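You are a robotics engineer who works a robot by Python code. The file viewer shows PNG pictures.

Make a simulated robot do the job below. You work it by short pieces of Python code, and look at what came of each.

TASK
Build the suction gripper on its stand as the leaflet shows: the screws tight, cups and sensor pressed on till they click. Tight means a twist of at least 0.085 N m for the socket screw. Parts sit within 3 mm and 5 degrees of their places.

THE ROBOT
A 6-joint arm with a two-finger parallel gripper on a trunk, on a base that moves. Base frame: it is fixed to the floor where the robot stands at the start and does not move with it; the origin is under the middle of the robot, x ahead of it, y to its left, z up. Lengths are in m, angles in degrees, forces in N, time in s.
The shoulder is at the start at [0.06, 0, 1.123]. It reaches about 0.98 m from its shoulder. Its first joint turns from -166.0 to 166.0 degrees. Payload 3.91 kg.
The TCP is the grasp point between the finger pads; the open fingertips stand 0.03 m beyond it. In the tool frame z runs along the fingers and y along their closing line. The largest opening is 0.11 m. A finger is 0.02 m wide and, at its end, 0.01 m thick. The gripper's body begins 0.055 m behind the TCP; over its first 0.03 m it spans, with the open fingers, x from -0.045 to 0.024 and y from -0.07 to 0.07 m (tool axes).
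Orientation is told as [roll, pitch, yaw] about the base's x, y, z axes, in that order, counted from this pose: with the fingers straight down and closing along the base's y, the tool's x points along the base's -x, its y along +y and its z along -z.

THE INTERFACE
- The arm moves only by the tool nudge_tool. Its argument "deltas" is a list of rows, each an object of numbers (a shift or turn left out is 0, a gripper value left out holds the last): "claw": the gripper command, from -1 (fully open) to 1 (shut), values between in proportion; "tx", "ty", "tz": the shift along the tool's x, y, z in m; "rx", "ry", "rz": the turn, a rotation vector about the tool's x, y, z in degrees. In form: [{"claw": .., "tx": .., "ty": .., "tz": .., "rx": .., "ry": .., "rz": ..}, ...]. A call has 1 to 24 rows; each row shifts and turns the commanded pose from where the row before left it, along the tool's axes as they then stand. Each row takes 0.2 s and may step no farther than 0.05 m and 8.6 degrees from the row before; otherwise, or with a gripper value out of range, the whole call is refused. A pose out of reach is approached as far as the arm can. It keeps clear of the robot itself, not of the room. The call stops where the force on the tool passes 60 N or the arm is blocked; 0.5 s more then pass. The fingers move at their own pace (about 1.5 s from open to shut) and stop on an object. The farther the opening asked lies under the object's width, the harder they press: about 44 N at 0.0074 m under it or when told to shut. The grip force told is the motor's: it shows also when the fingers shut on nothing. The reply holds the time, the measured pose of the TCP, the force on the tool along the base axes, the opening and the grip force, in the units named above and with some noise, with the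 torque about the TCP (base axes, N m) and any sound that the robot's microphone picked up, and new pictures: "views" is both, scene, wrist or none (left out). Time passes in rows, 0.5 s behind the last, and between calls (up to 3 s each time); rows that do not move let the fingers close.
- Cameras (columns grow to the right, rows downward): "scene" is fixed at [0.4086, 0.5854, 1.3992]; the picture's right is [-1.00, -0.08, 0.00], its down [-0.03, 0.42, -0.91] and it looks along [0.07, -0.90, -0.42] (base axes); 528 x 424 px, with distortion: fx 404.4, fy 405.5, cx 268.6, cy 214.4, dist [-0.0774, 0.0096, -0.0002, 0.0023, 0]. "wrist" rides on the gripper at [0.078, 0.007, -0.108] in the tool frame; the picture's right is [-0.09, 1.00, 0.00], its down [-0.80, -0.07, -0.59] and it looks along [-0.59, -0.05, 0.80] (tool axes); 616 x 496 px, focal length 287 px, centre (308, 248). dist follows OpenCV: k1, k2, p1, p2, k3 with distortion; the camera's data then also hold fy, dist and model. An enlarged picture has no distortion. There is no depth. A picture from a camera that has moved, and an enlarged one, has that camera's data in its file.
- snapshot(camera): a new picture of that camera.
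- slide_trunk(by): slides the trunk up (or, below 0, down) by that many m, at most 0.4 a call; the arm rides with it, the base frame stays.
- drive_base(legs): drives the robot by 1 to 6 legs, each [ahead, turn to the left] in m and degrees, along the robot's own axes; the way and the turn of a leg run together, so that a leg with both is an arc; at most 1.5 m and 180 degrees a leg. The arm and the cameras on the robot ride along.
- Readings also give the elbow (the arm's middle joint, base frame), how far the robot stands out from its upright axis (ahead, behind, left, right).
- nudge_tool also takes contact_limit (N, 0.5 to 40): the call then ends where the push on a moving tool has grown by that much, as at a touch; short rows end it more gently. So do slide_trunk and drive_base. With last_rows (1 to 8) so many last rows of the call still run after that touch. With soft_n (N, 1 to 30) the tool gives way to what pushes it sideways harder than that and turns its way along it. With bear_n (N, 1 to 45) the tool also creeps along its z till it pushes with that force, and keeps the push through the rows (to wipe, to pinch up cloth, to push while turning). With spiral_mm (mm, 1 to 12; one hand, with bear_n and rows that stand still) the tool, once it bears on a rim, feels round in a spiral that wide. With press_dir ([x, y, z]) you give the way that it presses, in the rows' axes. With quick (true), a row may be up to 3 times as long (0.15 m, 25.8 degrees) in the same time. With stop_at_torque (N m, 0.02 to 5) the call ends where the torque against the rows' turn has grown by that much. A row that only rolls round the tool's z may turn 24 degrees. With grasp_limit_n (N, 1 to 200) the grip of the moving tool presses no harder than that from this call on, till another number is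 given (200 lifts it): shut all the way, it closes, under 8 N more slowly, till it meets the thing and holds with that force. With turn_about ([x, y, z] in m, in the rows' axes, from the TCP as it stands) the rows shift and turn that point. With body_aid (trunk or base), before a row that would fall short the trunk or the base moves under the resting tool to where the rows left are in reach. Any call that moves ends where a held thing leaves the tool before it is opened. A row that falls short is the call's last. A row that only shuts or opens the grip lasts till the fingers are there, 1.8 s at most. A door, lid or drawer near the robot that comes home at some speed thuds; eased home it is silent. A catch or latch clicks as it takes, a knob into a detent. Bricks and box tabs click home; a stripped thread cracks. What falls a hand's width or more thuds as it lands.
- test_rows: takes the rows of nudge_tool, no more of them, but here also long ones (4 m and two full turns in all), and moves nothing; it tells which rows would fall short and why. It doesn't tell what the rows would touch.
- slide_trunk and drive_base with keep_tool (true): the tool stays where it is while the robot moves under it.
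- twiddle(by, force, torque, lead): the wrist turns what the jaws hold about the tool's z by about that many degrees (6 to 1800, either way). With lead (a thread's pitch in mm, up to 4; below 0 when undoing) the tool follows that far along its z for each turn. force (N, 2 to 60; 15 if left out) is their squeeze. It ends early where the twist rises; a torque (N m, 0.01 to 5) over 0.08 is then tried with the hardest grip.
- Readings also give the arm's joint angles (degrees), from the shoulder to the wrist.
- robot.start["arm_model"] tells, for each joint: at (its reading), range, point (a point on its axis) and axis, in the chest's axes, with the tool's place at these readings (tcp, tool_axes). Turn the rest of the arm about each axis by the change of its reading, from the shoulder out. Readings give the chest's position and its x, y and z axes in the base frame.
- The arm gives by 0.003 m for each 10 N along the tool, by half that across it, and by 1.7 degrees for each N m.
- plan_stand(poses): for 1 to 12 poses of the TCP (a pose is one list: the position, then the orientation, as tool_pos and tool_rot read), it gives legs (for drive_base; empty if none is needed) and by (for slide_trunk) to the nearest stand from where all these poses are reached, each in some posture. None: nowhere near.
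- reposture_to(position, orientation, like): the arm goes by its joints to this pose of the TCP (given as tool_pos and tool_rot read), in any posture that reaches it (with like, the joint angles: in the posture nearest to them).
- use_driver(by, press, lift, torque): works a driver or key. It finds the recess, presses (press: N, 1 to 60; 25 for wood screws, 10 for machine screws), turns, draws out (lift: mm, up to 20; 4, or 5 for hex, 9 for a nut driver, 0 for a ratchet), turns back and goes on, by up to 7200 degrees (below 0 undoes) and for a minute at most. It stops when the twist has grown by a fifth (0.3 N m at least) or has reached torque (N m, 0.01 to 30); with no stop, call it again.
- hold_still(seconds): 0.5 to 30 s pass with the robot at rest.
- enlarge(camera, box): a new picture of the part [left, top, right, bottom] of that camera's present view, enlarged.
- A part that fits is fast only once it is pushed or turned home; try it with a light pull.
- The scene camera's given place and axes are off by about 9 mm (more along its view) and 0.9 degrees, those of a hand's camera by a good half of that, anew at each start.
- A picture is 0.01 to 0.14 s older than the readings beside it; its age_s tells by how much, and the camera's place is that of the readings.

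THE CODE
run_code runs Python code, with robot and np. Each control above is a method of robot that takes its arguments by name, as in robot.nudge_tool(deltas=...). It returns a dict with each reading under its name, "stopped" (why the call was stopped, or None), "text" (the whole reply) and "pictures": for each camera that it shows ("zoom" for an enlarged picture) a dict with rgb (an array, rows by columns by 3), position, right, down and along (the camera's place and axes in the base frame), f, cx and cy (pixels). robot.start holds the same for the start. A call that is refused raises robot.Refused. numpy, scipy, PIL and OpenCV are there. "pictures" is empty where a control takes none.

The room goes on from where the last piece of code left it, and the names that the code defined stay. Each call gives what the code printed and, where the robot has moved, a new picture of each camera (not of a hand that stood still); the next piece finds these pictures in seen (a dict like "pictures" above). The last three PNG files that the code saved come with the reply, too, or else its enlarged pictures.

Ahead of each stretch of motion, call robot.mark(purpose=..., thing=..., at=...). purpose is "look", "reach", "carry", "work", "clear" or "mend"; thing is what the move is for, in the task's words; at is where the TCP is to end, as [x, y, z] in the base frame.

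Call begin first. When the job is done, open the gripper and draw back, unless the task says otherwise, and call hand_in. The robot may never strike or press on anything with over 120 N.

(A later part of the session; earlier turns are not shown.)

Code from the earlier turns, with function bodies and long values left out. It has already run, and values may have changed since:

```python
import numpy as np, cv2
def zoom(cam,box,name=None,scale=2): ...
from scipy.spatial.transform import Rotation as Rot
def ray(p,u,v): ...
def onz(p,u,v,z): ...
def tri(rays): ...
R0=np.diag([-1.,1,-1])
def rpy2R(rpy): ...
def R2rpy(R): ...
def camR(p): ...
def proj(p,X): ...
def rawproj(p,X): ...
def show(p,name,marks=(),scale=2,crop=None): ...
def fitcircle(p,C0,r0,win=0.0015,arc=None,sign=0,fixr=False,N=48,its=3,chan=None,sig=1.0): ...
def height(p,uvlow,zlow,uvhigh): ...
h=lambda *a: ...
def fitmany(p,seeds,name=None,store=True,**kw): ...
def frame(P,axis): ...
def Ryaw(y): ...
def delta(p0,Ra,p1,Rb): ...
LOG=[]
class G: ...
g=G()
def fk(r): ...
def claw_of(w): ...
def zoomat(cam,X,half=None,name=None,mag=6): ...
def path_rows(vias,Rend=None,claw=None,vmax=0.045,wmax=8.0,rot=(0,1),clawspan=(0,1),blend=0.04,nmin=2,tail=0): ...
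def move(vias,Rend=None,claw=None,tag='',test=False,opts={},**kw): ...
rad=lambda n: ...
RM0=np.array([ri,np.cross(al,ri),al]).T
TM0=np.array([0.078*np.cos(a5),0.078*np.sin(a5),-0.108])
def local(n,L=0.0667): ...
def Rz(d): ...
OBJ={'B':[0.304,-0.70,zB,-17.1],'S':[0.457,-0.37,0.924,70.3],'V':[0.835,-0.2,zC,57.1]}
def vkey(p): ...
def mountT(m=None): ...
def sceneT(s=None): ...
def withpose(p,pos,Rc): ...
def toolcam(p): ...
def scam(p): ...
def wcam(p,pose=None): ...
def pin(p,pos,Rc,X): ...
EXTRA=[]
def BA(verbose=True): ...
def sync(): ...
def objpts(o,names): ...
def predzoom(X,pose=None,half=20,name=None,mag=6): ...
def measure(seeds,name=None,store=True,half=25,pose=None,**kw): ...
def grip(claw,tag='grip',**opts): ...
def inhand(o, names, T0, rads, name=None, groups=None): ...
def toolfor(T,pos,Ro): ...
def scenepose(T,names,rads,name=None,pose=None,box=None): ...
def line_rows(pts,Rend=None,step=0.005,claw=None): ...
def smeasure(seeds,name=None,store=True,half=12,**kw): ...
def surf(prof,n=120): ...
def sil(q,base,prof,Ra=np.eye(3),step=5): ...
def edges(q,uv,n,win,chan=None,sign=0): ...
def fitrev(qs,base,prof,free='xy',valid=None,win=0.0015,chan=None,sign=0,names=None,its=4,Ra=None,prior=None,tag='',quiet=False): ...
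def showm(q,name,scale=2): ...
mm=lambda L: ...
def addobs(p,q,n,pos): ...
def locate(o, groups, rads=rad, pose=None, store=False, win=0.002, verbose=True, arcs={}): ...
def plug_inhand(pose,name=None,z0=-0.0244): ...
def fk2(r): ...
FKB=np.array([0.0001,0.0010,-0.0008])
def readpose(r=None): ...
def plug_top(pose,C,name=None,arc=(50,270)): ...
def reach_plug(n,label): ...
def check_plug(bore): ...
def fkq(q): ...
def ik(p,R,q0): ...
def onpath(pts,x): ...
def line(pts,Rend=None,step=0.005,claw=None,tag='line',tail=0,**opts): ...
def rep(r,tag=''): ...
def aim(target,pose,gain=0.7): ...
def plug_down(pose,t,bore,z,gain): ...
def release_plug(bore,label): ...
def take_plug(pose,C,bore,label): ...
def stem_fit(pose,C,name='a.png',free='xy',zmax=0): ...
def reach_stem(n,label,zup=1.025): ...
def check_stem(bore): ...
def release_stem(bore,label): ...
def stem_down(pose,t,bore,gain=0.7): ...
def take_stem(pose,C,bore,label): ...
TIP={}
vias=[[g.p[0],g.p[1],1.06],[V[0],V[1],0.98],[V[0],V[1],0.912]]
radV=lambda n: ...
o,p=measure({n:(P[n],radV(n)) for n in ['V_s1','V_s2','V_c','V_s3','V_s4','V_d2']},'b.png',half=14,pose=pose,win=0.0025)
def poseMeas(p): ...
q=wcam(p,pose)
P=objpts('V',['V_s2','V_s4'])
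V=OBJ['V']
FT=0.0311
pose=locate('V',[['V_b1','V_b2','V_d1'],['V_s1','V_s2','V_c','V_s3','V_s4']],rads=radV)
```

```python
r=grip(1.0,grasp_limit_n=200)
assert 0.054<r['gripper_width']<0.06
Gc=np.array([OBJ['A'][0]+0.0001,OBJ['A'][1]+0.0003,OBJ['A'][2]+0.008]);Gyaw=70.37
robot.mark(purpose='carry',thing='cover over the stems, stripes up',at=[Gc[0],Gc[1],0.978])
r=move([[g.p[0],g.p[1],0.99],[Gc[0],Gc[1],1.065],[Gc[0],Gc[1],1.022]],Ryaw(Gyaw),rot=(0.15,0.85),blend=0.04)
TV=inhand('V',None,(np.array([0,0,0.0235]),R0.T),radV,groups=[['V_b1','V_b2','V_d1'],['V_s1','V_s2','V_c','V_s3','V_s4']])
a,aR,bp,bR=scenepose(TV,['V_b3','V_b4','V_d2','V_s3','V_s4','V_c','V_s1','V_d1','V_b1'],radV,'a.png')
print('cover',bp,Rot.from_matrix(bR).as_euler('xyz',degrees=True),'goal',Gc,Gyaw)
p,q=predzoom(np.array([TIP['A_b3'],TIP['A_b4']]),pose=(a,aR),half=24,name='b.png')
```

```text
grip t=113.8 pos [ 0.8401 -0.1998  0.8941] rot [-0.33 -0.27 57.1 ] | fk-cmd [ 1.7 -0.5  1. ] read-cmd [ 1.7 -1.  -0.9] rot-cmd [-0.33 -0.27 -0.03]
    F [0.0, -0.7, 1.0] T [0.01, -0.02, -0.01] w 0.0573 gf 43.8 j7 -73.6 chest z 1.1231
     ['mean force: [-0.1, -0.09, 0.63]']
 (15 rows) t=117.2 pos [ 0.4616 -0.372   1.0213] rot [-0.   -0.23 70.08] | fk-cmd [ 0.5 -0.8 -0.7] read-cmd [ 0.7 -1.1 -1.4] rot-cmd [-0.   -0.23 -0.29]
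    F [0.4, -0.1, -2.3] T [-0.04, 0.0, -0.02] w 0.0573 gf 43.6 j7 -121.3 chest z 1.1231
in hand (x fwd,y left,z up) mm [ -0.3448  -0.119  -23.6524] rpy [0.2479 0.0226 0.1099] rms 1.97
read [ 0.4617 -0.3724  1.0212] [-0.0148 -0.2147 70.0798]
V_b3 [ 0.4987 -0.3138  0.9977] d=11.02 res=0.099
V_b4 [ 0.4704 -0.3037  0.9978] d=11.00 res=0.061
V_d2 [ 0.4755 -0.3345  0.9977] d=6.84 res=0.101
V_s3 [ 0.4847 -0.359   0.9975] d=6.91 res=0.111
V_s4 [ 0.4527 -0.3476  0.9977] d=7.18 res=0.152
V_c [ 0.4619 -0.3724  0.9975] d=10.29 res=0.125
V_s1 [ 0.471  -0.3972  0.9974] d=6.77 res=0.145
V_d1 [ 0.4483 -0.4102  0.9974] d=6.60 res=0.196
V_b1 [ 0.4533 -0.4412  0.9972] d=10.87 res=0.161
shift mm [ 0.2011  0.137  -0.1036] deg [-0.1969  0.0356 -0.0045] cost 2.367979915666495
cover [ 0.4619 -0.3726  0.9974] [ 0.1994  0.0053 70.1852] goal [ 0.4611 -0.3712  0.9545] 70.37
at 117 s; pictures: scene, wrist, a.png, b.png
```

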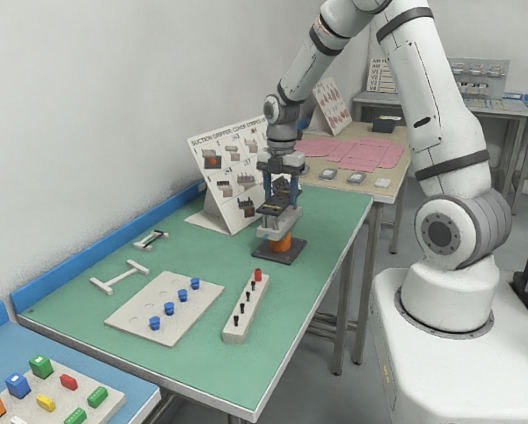

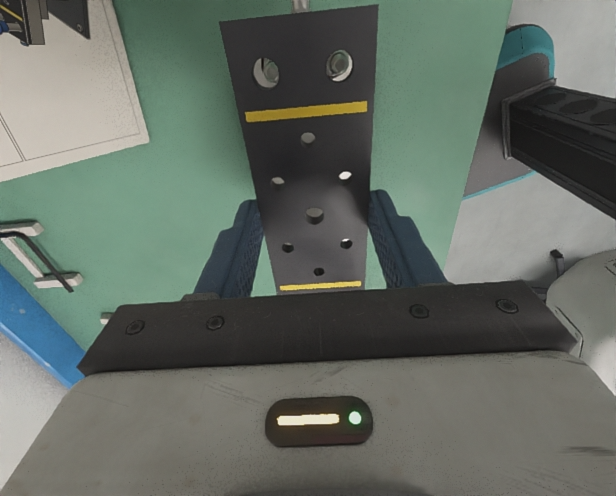

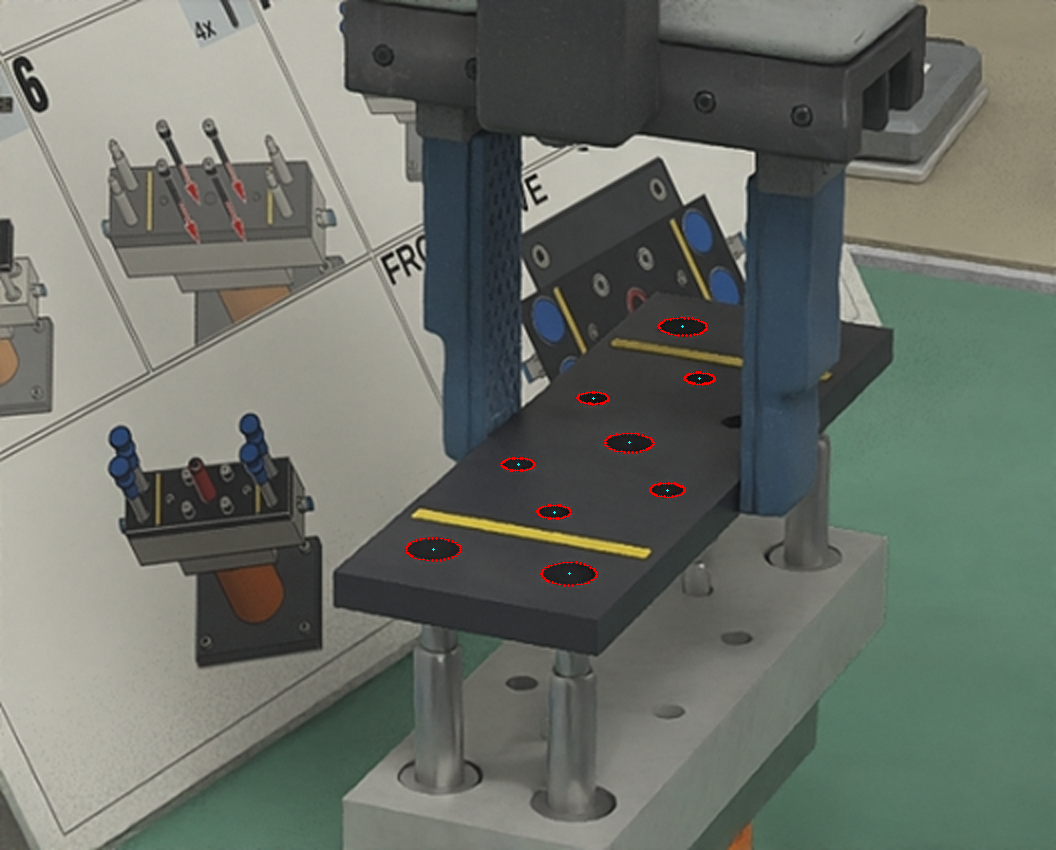

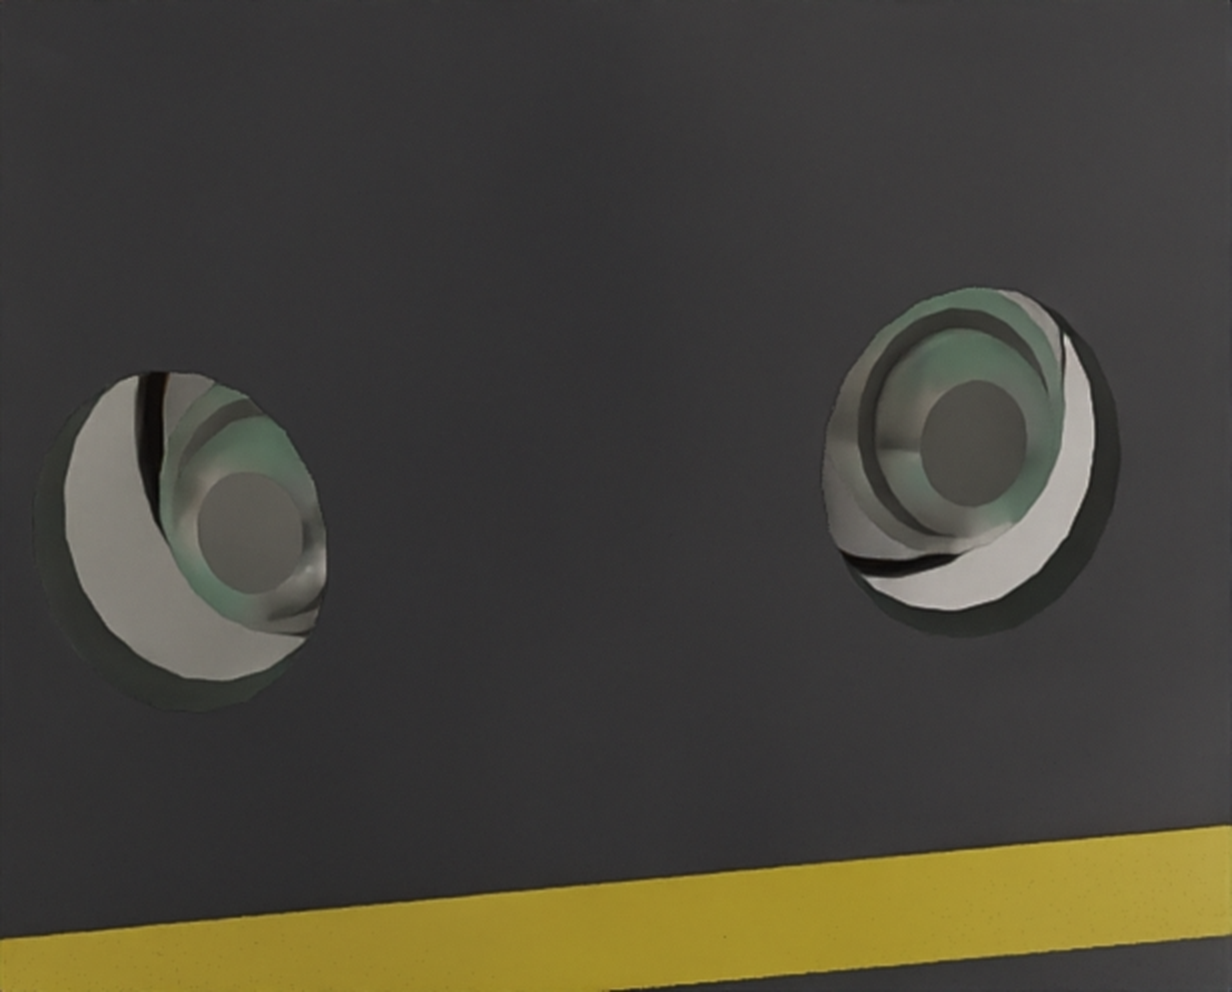

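```python
for n,uv,hn,huv in [('A_b3',(250,533),'V_b1',(180,541)),('A_b4',(973,443),'V_b2',(972,462))]:
    f=fitcircle(q,onz(q,*h(*uv),0.9855),0.0022,win=0.0005)
    hm=a+aR@(TV[0]+TV[1]@local(hn,g.L))
    print(n,'tip seen',f['C'],'known',TIP[n],'hole model',hm,'hole picked',onz(q,*h(*huv),hm[2]),'tip-hole mm',(f['C']-hm)[:2]*1000)
print('cmd',g.p,'true',a)
```

```text
A_b3 tip seen [ 0.4523 -0.4394  0.9855] known [ 0.4523 -0.4391  0.9853] hole model [ 0.4533 -0.4408  0.9974] hole picked [ 0.4532 -0.4408  0.9974] tip-hole mm [-0.9782  1.372 ]
A_b4 tip seen [ 0.424  -0.4298  0.9855] known [ 0.424  -0.4296  0.9853] hole model [ 0.4251 -0.4306  0.9975] hole picked [ 0.425  -0.4306  0.9975] tip-hole mm [-1.0159  0.7881]
cmd [ 0.4611 -0.3712  1.022 ] true [ 0.4619 -0.3723  1.0211]
at 117 s; pictures: none, as the robot has not moved
```

```python
tp,tR=toolfor(TV,Gc,Rz(Gyaw));print(tp,R2rpy(tR))
pose=(a,aR)
Rc=Ryaw(R2rpy(tR)[2]+0.1)
r=line([aim([tp[0],tp[1],1.018],pose,0.75),aim([tp[0],tp[1],1.0095],pose,0.75)],Rc,contact_limit=4,step=0.004)
def check_cover(ztip=0.9855):
    a,aR,bp,bR=scenepose(TV,['V_d2','V_s3','V_s4','V_c','V_s1','V_d1'],radV,'a.png')
    print('cover',bp,Rot.from_matrix(bR).as_euler('xyz',degrees=True),'goal',Gc,Gyaw)
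    p,q=predzoom(np.array([TIP['A_b3'],TIP['A_b4']]),pose=(a,aR),half=24,name='b.png')
    for n,hn in [('A_b3','V_b1'),('A_b4','V_b2')]:
        f=min((fitcircle(q,TIP[n]+[dx,dy,0],0.0022,win=0.0007,N=32,fixr=True) for dx in(-.001,0,.001) for dy in(-.001,0,.001)),key=lambda f:f['res'])
        hm=a+aR@(TV[0]+TV[1]@local(hn,g.L));print(n,'tip',f['C'],'res %.3f'%(f['res']*1000),'tip-hole mm',(f['C']-hm)[:2]*1000)
    return a,aR
pose=check_cover()
```

```text
[ 0.461  -0.3708  0.9782] [-0.2479 -0.0231 70.2602]
line (4 rows) t=118.4 pos [ 0.4627 -0.3707  1.0098] rot [ 0.   -0.22 70.07] | fk-cmd [ 2.3 -0.8 -0.4] read-cmd [ 2.8 -0.8 -1.7] rot-cmd [ 0.   -0.22 -0.29]
    F [-0.2, 0.4, -1.5] T [0.03, -0.01, -0.02] w 0.0573 gf 43.8 j7 -121.1 chest z 1.123
read [ 0.4629 -0.3707  1.0096] [-0.0066 -0.2176 70.0927]
V_d2 [ 0.476  -0.3337  0.9861] d=6.57 res=0.108
V_s3 [ 0.4852 -0.3584  0.9859] d=6.76 res=0.158
V_s4 [ 0.4533 -0.3467  0.9861] d=6.91 res=0.191
V_c [ 0.4624 -0.3713  0.9859] d=10.28 res=0.105
V_s1 [ 0.4717 -0.3961  0.9858] d=6.92 res=0.098
V_d1 [ 0.449  -0.4094  0.9858] d=6.72 res=0.131
shift mm [-0.4577 -0.1123  0.1708] deg [-0.065   0.0048  0.0111] cost 1.8644670417604694
cover [ 0.4624 -0.371   0.9861] [ 0.2234 -0.1323 70.2138] goal [ 0.4611 -0.3712  0.9545] 70.37
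A_b3 tip [ 0.4523 -0.4388  0.9853] res 0.011 tip-hole mm [-1.5477  0.3951]
A_b4 tip [ 0.424  -0.4292  0.9853] res 0.008 tip-hole mm [-1.6662 -0.1907]
at 118 s; pictures: scene, wrist, a.png, b.png
```

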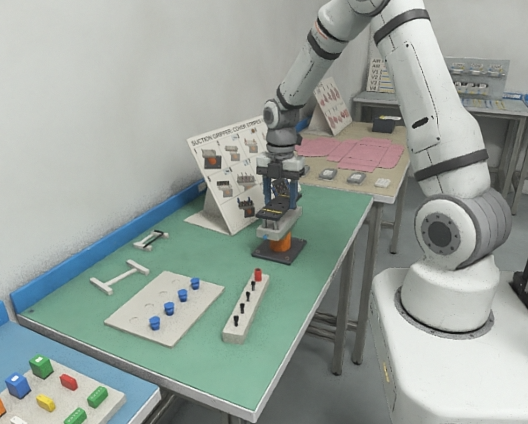

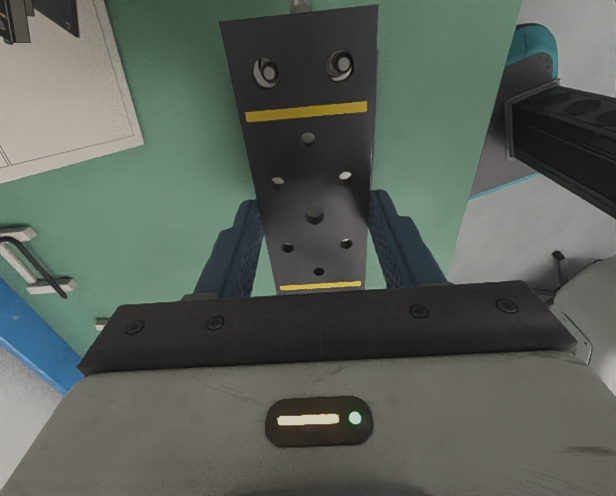

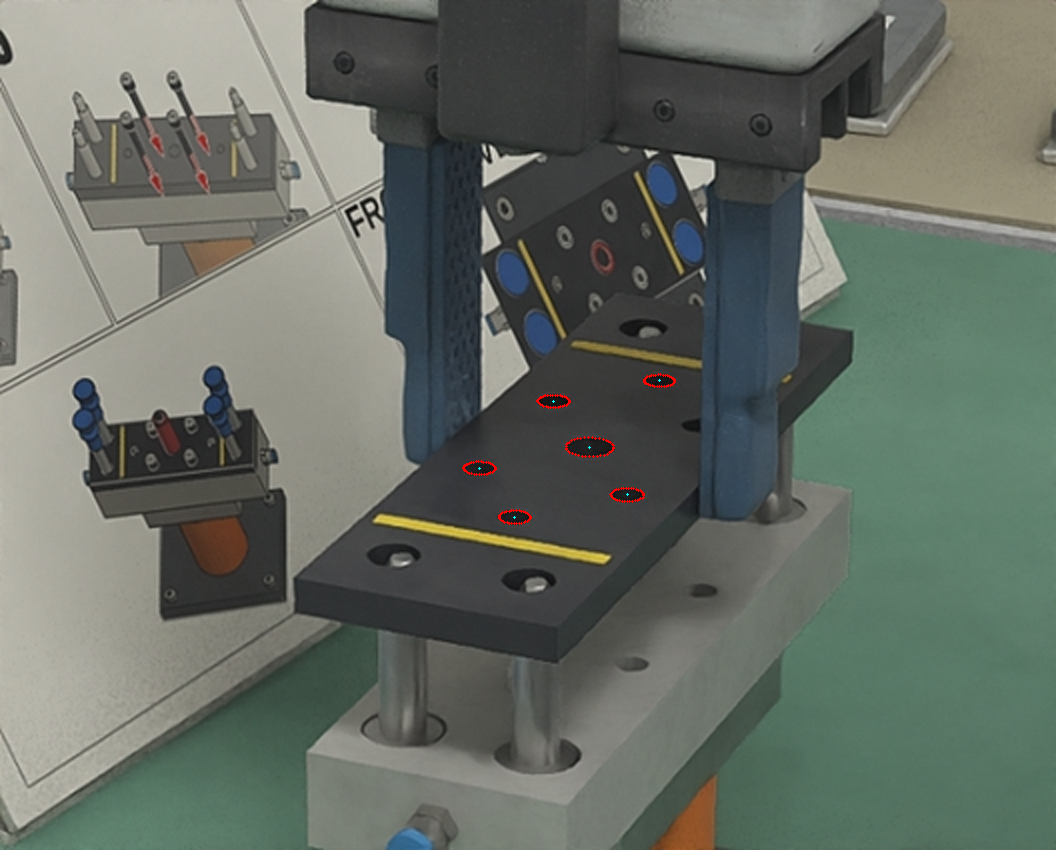

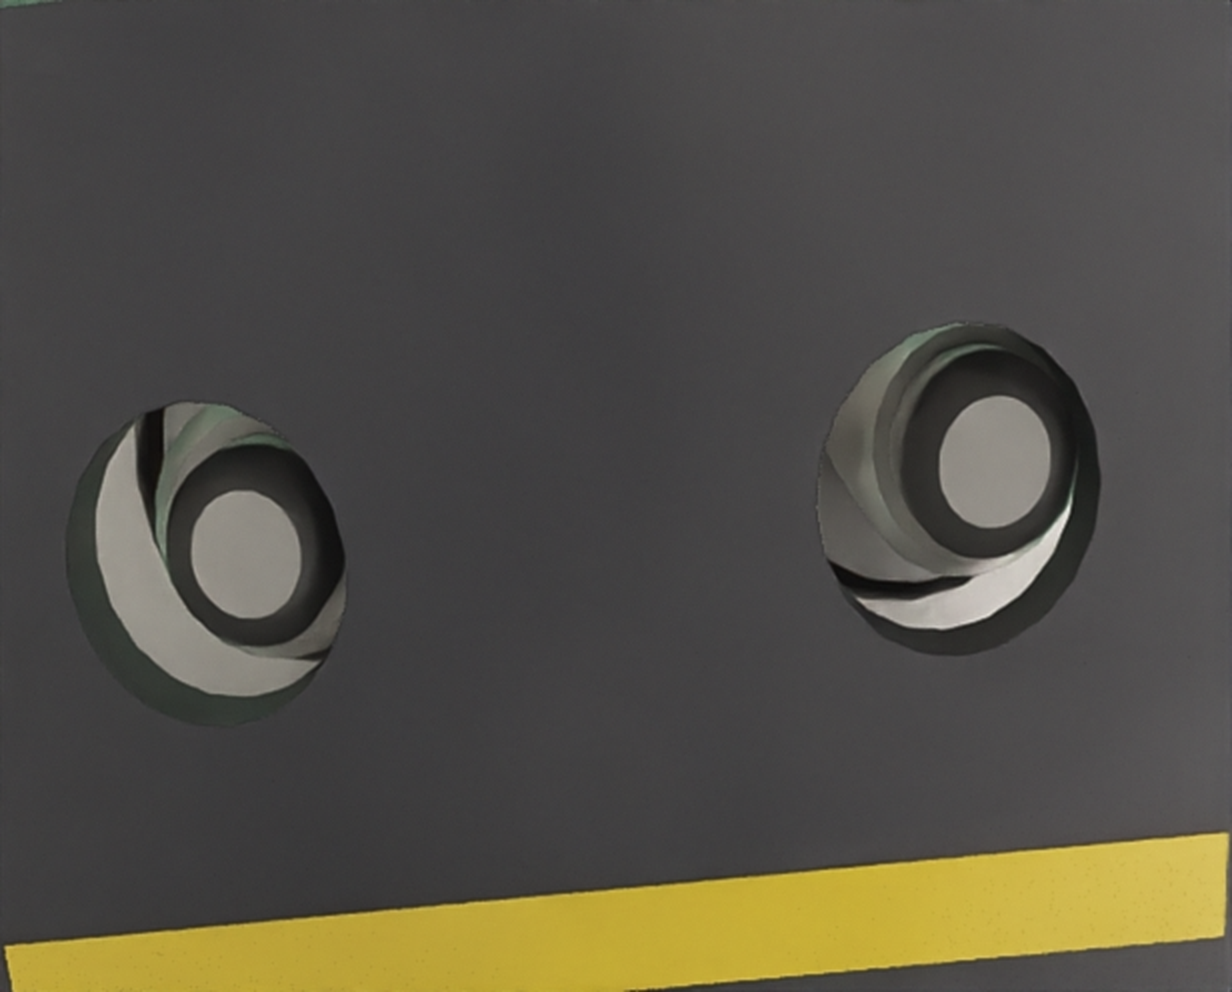

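```python
rows=[];prev=None
for pc,Rc_,r_ in LOG:
    if r_['clock']<39: continue
    qc=ik(pc,Rc_,r_['joint angles']);e=(np.array(r_['joint angles'])-qc)[[0,1,3,4,5,6]]
    if prev is not None: print('%6.1f'%r_['clock'],'dq',np.round((qc-prev)[[0,1,3,4,5,6]],2),'  err',np.round(e,2))
    prev=qc
```

```text
40.0 dq [ 0.1   0.55  0.12  0.   -0.67 -0.1 ]   err [ 0.04 -0.16  0.16  0.2   0.1  -0.35]
  40.8 dq [0. 0. 0. 0. 0. 0.]   err [ 0.04 -0.16  0.16  0.2   0.1  -0.35]
  43.9 dq [-30.89  22.04 -28.63  -0.     6.59  30.89]   err [ 0.03 -0.11 -0.01  0.2   0.11 -0.24]
  45.0 dq [ 0.01  1.15 -0.18  0.   -0.97 -0.01]   err [ 0.02 -0.06 -0.13  0.2   0.09 -0.23]
  46.4 dq [ 0. -0.  0. -0. -0.  0.]   err [ 0.02 -0.06 -0.23  0.1   0.19 -0.23]
  50.0 dq [ 46.36 -19.63  20.4   -0.    -0.77 -46.36]   err [-0.03  0.17 -0.13  0.1   0.16 -0.17]
  50.9 dq [-0.08  0.78  0.1   0.   -0.88  0.08]   err [-0.06 -0.01 -0.03  0.1   0.04 -0.15]
  51.7 dq [-0.  0.  0. -0. -0.  0.]   err [-0.06  0.09 -0.03  0.1   0.04 -0.15]
  55.7 dq [-51.76  18.71 -22.55   0.     3.83  51.76]   err [-0.2   0.07 -0.38 -0.    0.2  -0.01]
  56.7 dq [ 0.13  0.97  0.04  0.   -1.01 -0.13]   err [-0.03  0.01 -0.32 -0.    0.22 -0.07]
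  58.1 dq [-0.  0.  0. -0. -0.  0.]   err [-0.13  0.11 -0.42 -0.    0.42 -0.07]
  61.6 dq [ 37.8  -27.69  35.78   0.    -8.09 -37.8 ]   err [-0.04  0.09 -0.1  -0.1   0.01 -0.07]
  62.4 dq [-0.09  0.91  0.16  0.   -1.07  0.09]   err [-0.05 -0.02 -0.07 -0.1   0.08 -0.06]
  63.2 dq [ 0. -0.  0. -0. -0.  0.]   err [-0.05 -0.02  0.03 -0.1   0.08 -0.06]
  65.9 dq [-25.14  19.89 -25.63  -0.     5.74  25.14]   err [-0.01 -0.1   0.16 -0.1  -0.16  0.  ]
  66.8 dq [ 0.    1.05 -0.12  0.   -0.93 -0.  ]   err [-0.11 -0.05  0.08 -0.1  -0.13  0.01]
  68.1 dq [0. 0. 0. 0. 0. 0.]   err [-0.11 -0.05  0.08 -0.1  -0.13  0.01]
  71.3 dq [ 37.07 -13.35   7.15  -0.     6.2  -37.07]   err [ 0.02  0.1   0.03 -0.   -0.14 -0.12]
  72.3 dq [-0.01  0.66  0.25  0.   -0.91  0.01]   err [ 0.02 -0.26  0.29 -0.   -0.32 -0.13]
  73.1 dq [-0.  0.  0. -0. -0.  0.]   err [ 0.02 -0.26  0.39 -0.   -0.32 -0.13]
  76.6 dq [-41.95  11.78  -7.57   0.    -4.21  41.95]   err [-0.12  0.16 -0.14 -0.2  -0.02  0.22]
  77.4 dq [ 0.03  0.85  0.18  0.   -1.03 -0.03]   err [-0.05  0.11 -0.22 -0.2   0.01  0.15]
  78.7 dq [ 0.  0. -0.  0. -0. -0.]   err [-0.15  0.01 -0.22 -0.3   0.11  0.25]
  82.3 dq [ 43.98 -15.84  11.84  -0.     3.99 -43.98]   err [-0.13 -0.05  0.14 -0.1  -0.28  0.03]
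  83.3 dq [ 0.06  0.65  0.3   0.   -0.95 -0.06]   err [ 0.01 -0.1   0.13 -0.   -0.23 -0.12]
  84.1 dq [0. 0. 0. 0. 0. 0.]   err [ 0.01 -0.1   0.13 -0.   -0.23 -0.12]
  87.8 dq [-49.19  15.02 -13.79   0.    -1.22  49.19]   err [-0.1   0.08 -0.07 -0.3  -0.21  0.09]
  88.7 dq [-0.    0.99 -0.14  0.   -0.85  0.  ]   err [-0.19  0.1  -0.04 -0.3  -0.16  0.29]
  89.8 dq [-0.  0. -0. -0.  0.  0.]   err [-0.19  0.1  -0.04 -0.3  -0.06  0.29]
  93.1 dq [ 33.65 -21.46  22.    -0.    -0.54 -33.65]   err [-0.15 -0.04 -0.14 -0.2   0.18  0.24]
  94.4 dq [ 0.01  1.11  0.31  0.   -1.42 -0.01]   err [-0.16 -0.15 -0.14 -0.2   0.19  0.15]
  95.2 dq [0. 0. 0. 0. 0. 0.]   err [-0.16 -0.05 -0.14 -0.2   0.09  0.15]
  98.7 dq [-38.51  20.58 -24.79  -0.     4.21  38.51]   err [-0.05  0.07 -0.26 -0.3   0.28  0.15]
  99.8 dq [-0.01  0.95  0.12  0.   -1.07  0.01]   err [-0.14  0.12 -0.47 -0.3   0.35  0.14]
 101.2 dq [ 0. -0.  0.  0. -0. -0.]   err [-0.04 -0.08  0.03 -0.2  -0.35  0.14]
 104.7 dq [ 40.09 -25.44  29.29   0.    -3.85 -40.09]   err [-0.14 -0.14  0.14 -0.1  -0.1   0.13]
 106.5 dq [ 0.06  1.17  0.21  0.   -1.39 -0.06]   err [-0.1  -0.11  0.02 -0.1  -0.01  0.09]
 107.3 dq [ 0.   -0.08 -0.02 -0.    0.09 -0.  ]   err [-0.2  -0.04  0.04 -0.1  -0.2   0.09]
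 110.9 dq [-28.01  39.71 -63.97  -0.    24.25 -48.34]   err [ 0.11  0.25 -0.49  0.2   0.04 -0.16]
 112.4 dq [-0.14  1.18  0.74  0.   -1.92  0.16]   err [ 0.05 -0.03 -0.03  0.2  -0.24 -0.13]
 113.8 dq [-0.  0. -0.  0. -0.  0.]   err [ 0.05 -0.03 -0.13  0.2  -0.24 -0.13]
 117.2 dq [ 34.56 -39.52  54.01  -0.   -14.48 -47.8 ]   err [ 0.09  0.2  -0.24  0.3   0.14 -0.03]
 118.4 dq [-0.03  1.01  0.71 -0.   -1.72  0.04]   err [-0.08  0.29 -0.45  0.3   0.26  0.13]
at 118 s; pictures: none, as the robot has not moved
```

```python
g.p=g.p+np.array([0.0005,0.00035,0.0001])
r=line([aim([tp[0],tp[1],1.0088],pose,0.7),aim([tp[0],tp[1],1.003],pose,0.7),aim([tp[0],tp[1],0.9885],pose,0.4)],None,contact_limit=5,step=0.004)
pose=check_cover()
```

```text
line (7 rows) t=120.2 pos [ 0.4605 -0.3706  0.9881] rot [ 0.09 -0.26 70.07] | fk-cmd [ 0.1 -0.3 -0.6] read-cmd [-1.8 -0.1 -1.2] rot-cmd [ 0.09 -0.26 -0.29]
    F [-0.2, 0.1, -1.6] T [0.04, -0.04, 0.03] w 0.0573 gf 44.0 j7 -121.3 chest z 1.123
read [ 0.4604 -0.3706  0.9881] [ 0.0351 -0.2497 70.0655]
V_d2 [ 0.474  -0.3334  0.9646] d=7.89 res=0.255
V_s3 [ 0.4838 -0.3578  0.9645] d=6.73 res=0.111
V_s4 [ 0.4518 -0.3464  0.9646] d=6.96 res=0.105
V_c [ 0.461  -0.3709  0.9645] d=10.30 res=0.106
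V_s1 [ 0.4702 -0.3958  0.9643] d=6.90 res=0.143
V_d1 [ 0.4474 -0.4089  0.9643] d=6.64 res=0.155
shift mm [ 0.5979 -0.001   0.0817] deg [-0.0524  0.015   0.0158] cost 5.966701688907145
cover [ 0.461  -0.3709  0.9645] [ 0.2789 -0.1728 70.1912] goal [ 0.4611 -0.3712  0.9545] 70.37
A_b3 tip [ 0.4523 -0.4386  0.9853] res 0.026 tip-hole mm [-0.0459  0.3973]
A_b4 tip [ 0.4239 -0.429   0.9853] res 0.016 tip-hole mm [-0.2185 -0.1886]
at 120 s; pictures: scene, wrist, a.png, b.png
```

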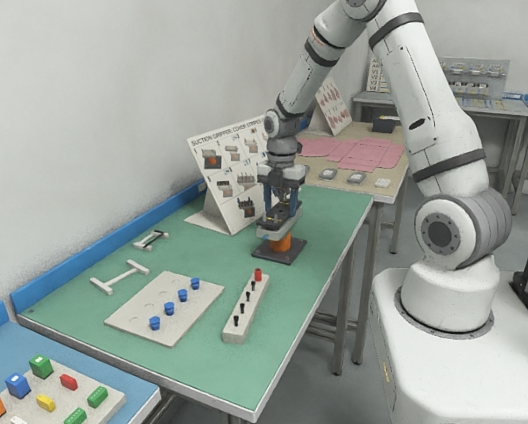

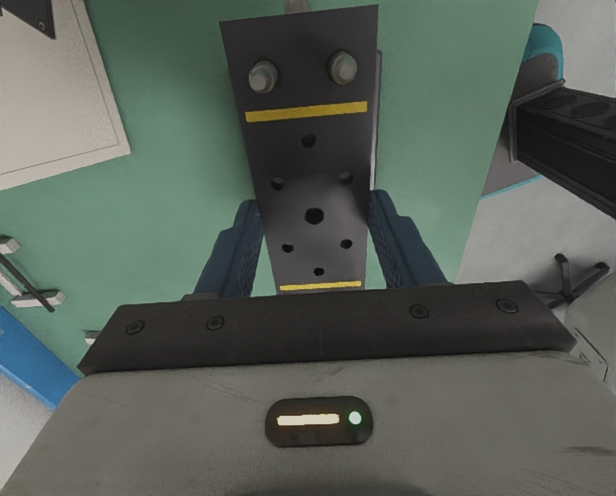

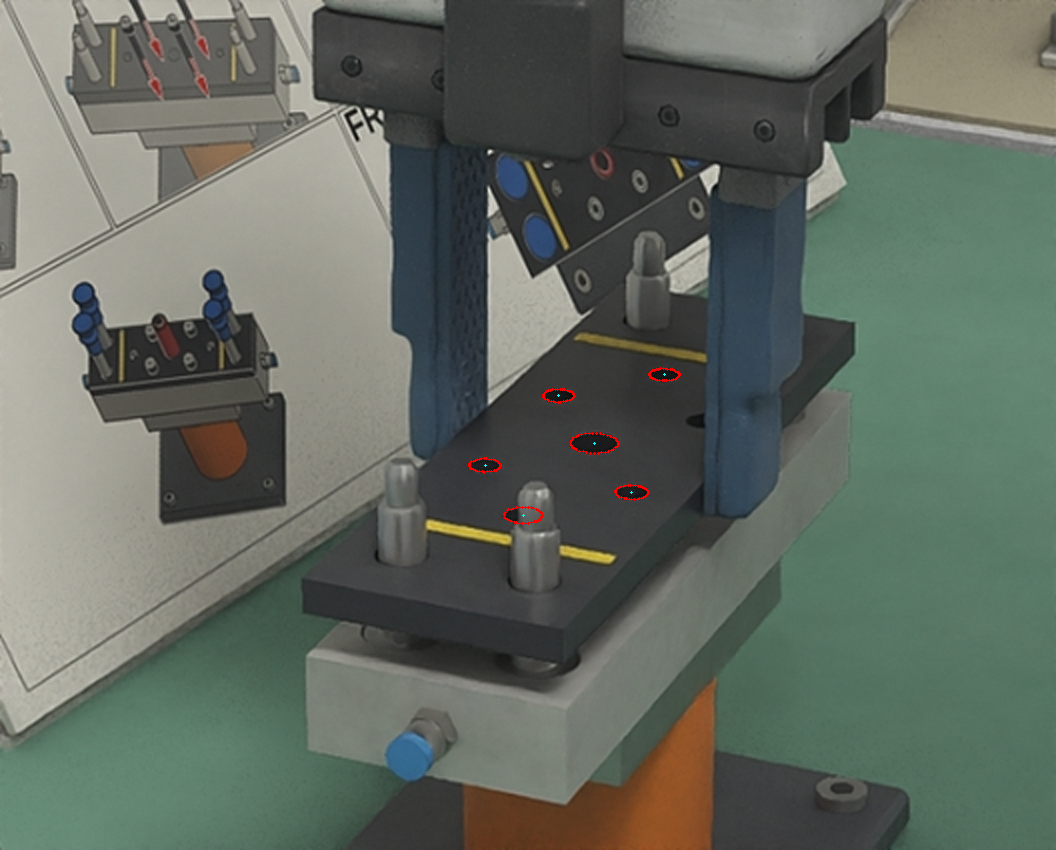

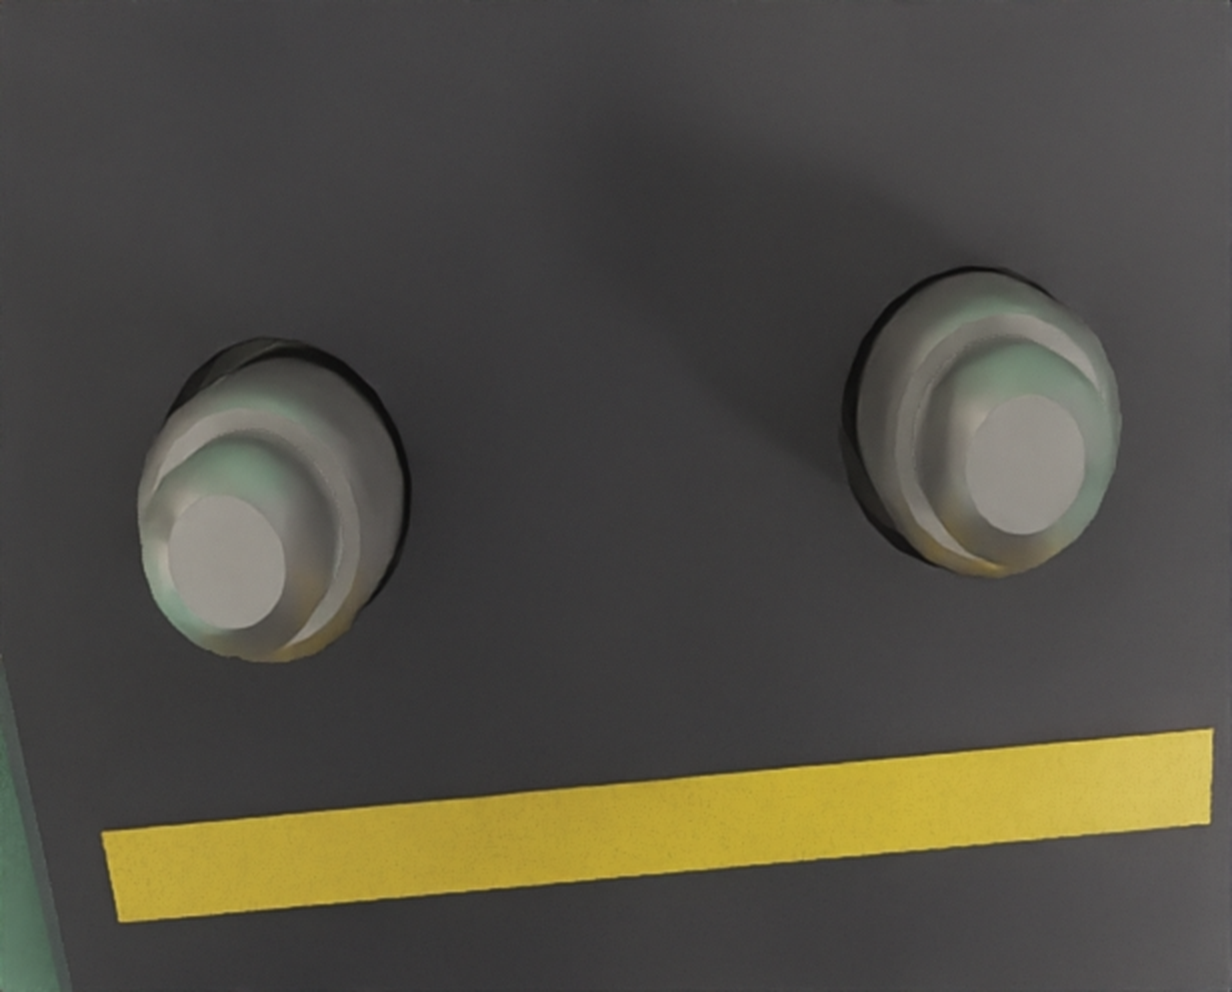

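```python
r=line([g.p+[0.0003,0.0,-0.003],[g.p[0]+0.0003,g.p[1],0.9765]],Ryaw(R2rpy(g.R)[2]+0.15),contact_limit=6,step=0.004)
a,aR,bp,bR=scenepose(TV,['V_s3','V_s4','V_c','V_s1'],radV,'a.png')
print('cover',bp,Rot.from_matrix(bR).as_euler('xyz',degrees=True),'goal',Gc,Gyaw)
```

```text
line (4 rows) t=121.8 pos [ 0.4615 -0.37    0.9788] rot [-0.1  -0.   70.53] | fk-cmd [0.8 0.3 2.3] read-cmd [1.  0.6 1.6] rot-cmd [-0.1  -0.    0.02]
    F [-0.1, -0.4, -0.5] T [0.05, -0.02, 0.03] w 0.0573 gf 43.9 j7 -121.4 chest z 1.123
     ["stopped in row 4: the force on the tool changed by as much as was asked; the commanded pose now lies on the row's line, as far along as the tool got"]
read [ 0.4618 -0.3701  0.9787] [-0.1048 -0.0077 70.5138]
V_s3 [ 0.4842 -0.3568  0.955 ] d=6.83 res=0.156
V_s4 [ 0.4522 -0.3455  0.9551] d=6.88 res=0.177
V_c [ 0.4617 -0.37    0.955 ] d=10.31 res=0.138
V_s1 [ 0.4709 -0.3945  0.955 ] d=6.80 res=0.145
shift mm [-0.2209  0.0405 -0.2063] deg [-0.0015 -0.0034 -0.0216] cost 0.7658873185834285
cover [ 0.4616 -0.3704  0.9548] [ 0.1394  0.0154 70.602 ] goal [ 0.4611 -0.3712  0.9545] 70.37
at 122 s; pictures: scene, wrist, a.png
```

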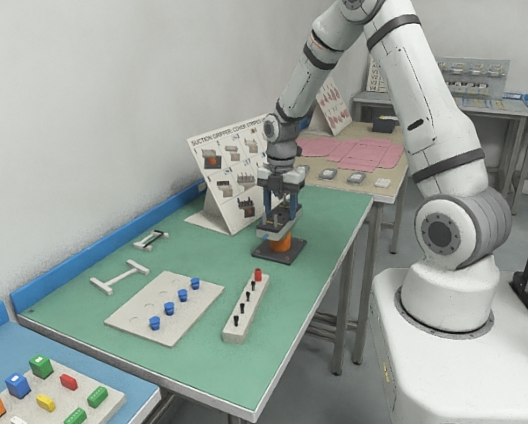

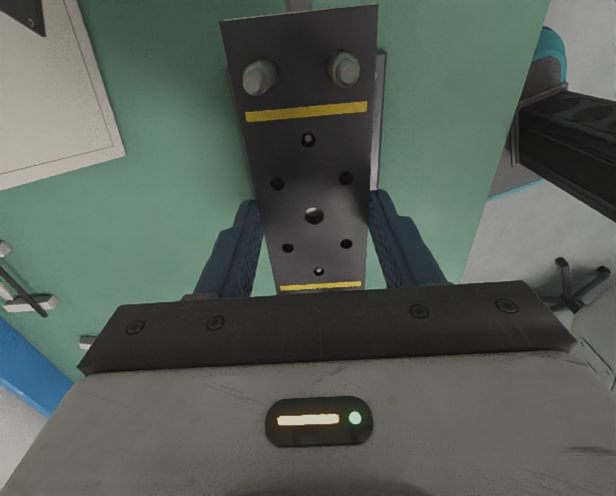

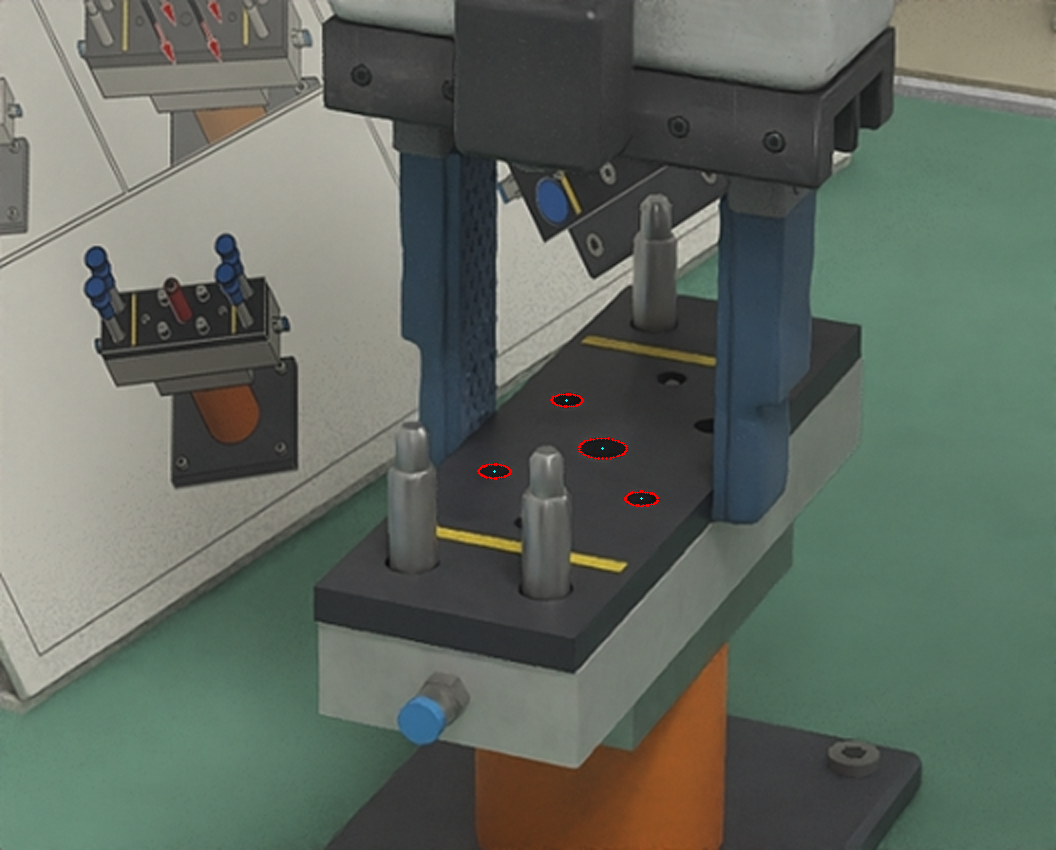

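```python
pose=(a,aR);S=OBJ['S']
for n,sn in [('V_d1','S_d1'),('V_d2','S_d2')]:
    hm=a+aR@(TV[0]+TV[1]@local(n,g.L))
    p,q=predzoom(np.array([hm]),pose=pose,mag=12,half=10)
    fh=fitcircle(q,hm,0.00345,win=0.0005);ft=fitcircle(q,hm-[0,0,0.0003],0.00135,win=0.0008,sign=-1)
    show(q,'a.png' if n=='V_d1' else 'b.png',[(fh['ring'],(255,0,0)),(ft['ring'],(0,255,0))])
    d=ft['C']-fh['C'];print(n,'pin - hole (along, across) mm',(Rz(70.5).T@d)*1000,ft['r'],ft['res'],fh['r'],fh['res'],'pin',ft['C'],objpts('S',[sn]))
```

```text
V_d1 pin - hole (along, across) mm [-0.6138  0.1052 -0.3   ] 0.0013738362954445606 3.86618878303927e-06 0.0034698886951195227 1.0575563450356765e-05 pin [ 0.448  -0.4086  0.9545] {'S_d1': array([ 0.4481, -0.4086,  0.9245])}
V_d2 pin - hole (along, across) mm [-1.0506  0.0623 -0.3   ] 0.001382105919634159 7.965749328148219e-06 0.003478359703518661 7.73307589171544e-06 pin [ 0.4745 -0.3337  0.9545] {'S_d2': array([ 0.4748, -0.3332,  0.9245])}
at 122 s; pictures: a.png, b.png
```

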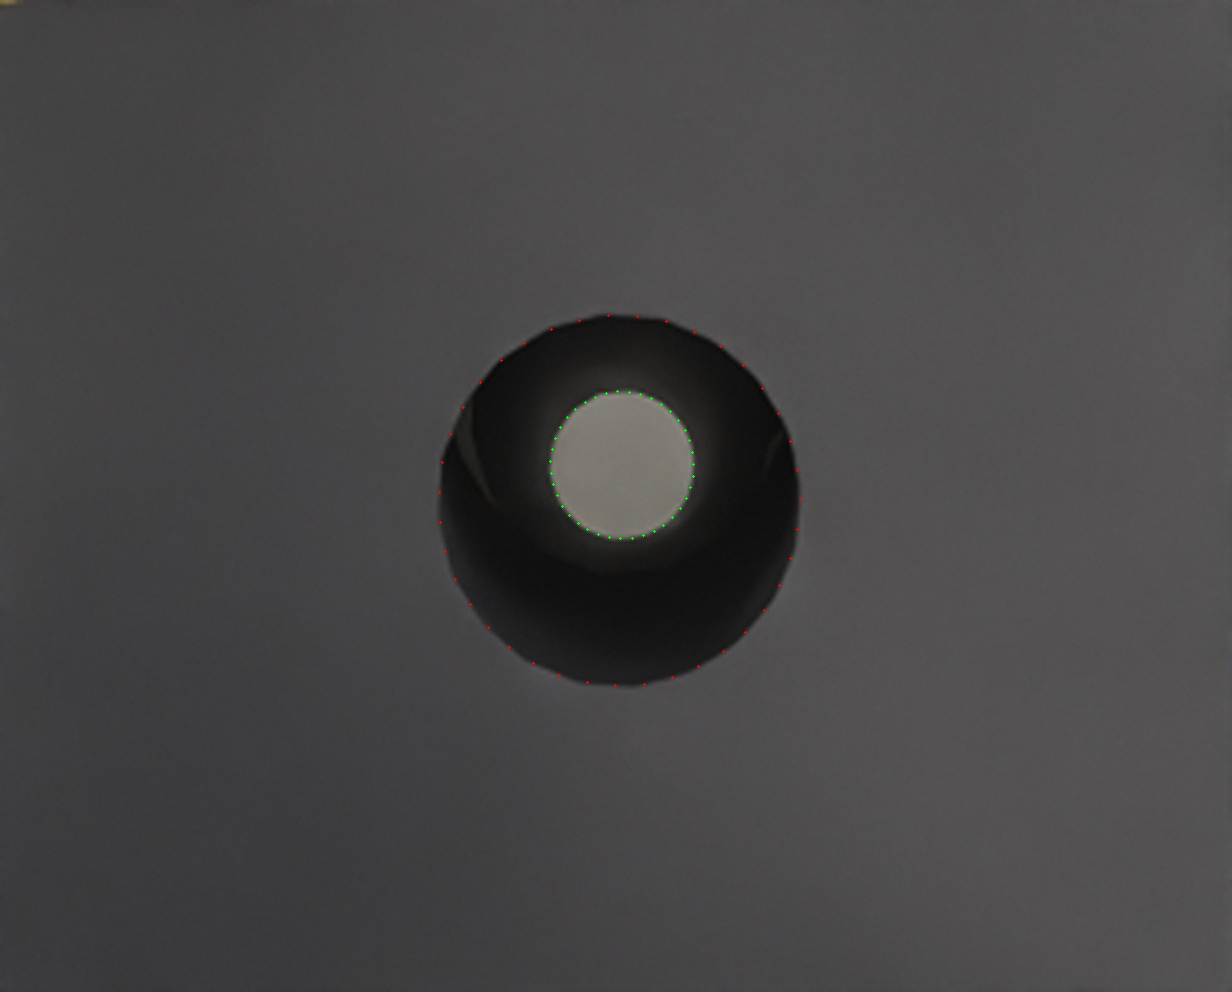

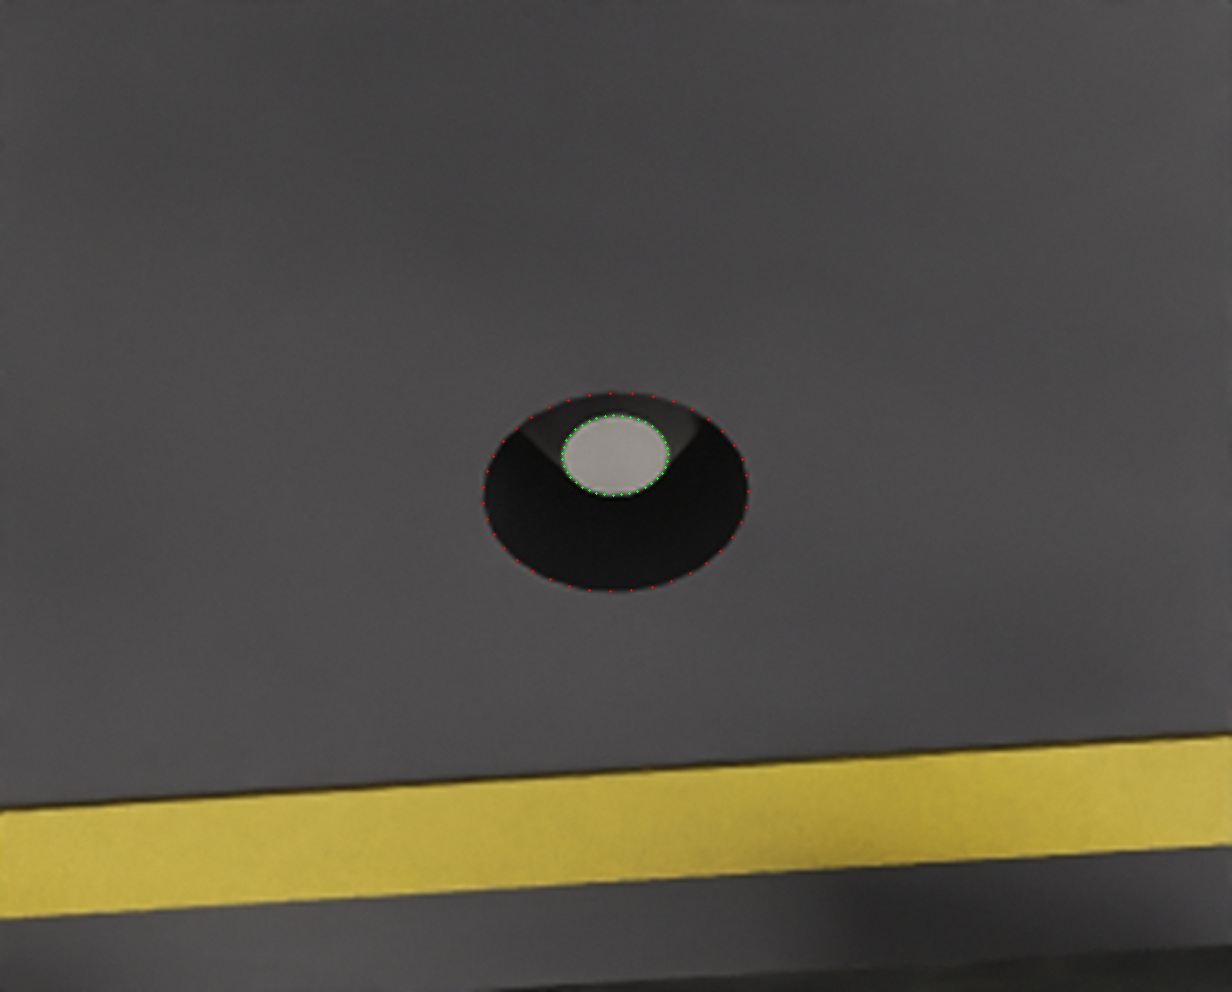

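```python
uu=Rz(70.5)@[1,0,0]
r=line([g.p-uu*0.0009],None,contact_limit=5,tail=1)
def pin_off():
    a,aR=readpose();out=[]
    for n in ['V_d1','V_d2']:
        hm=a+aR@(TV[0]+TV[1]@local(n,g.L))
        p,q=predzoom(np.array([hm]),pose=(a,aR),mag=12,half=10)
        fh=fitcircle(q,hm,0.00345,win=0.0006);ft=fitcircle(q,hm-[0,0,0.00105],0.00135,win=0.0009,sign=-1)
        print(n,'pin - hole (along, across) mm',(Rz(70.5).T@(ft['C']-fh['C']))*1000,ft['r'],fh['r'])
pin_off()
```

```text
line (2 rows) t=122.3 pos [ 0.4609 -0.3716  0.9793] rot [-0.22  0.01 70.35] | fk-cmd [ 0.5 -0.4  0.6] read-cmd [ 0.2  0.5 -1.4] rot-cmd [-0.22  0.01 -0.16]
    F [1.2, 1.4, -2.3] T [0.05, 0.0, 0.0] w 0.0573 gf 43.8 j7 -121.5 chest z 1.123
V_d1 pin - hole (along, across) mm [ 0.42   -0.1536 -1.05  ] 0.0013794173451250262 0.003470353191534209
V_d2 pin - hole (along, across) mm [ 0.2915 -0.1743 -1.05  ] 0.0013846536127229113 0.0034786267091330408
at 122 s; pictures: scene, wrist, 479_zoom.png, 481_zoom.png
```

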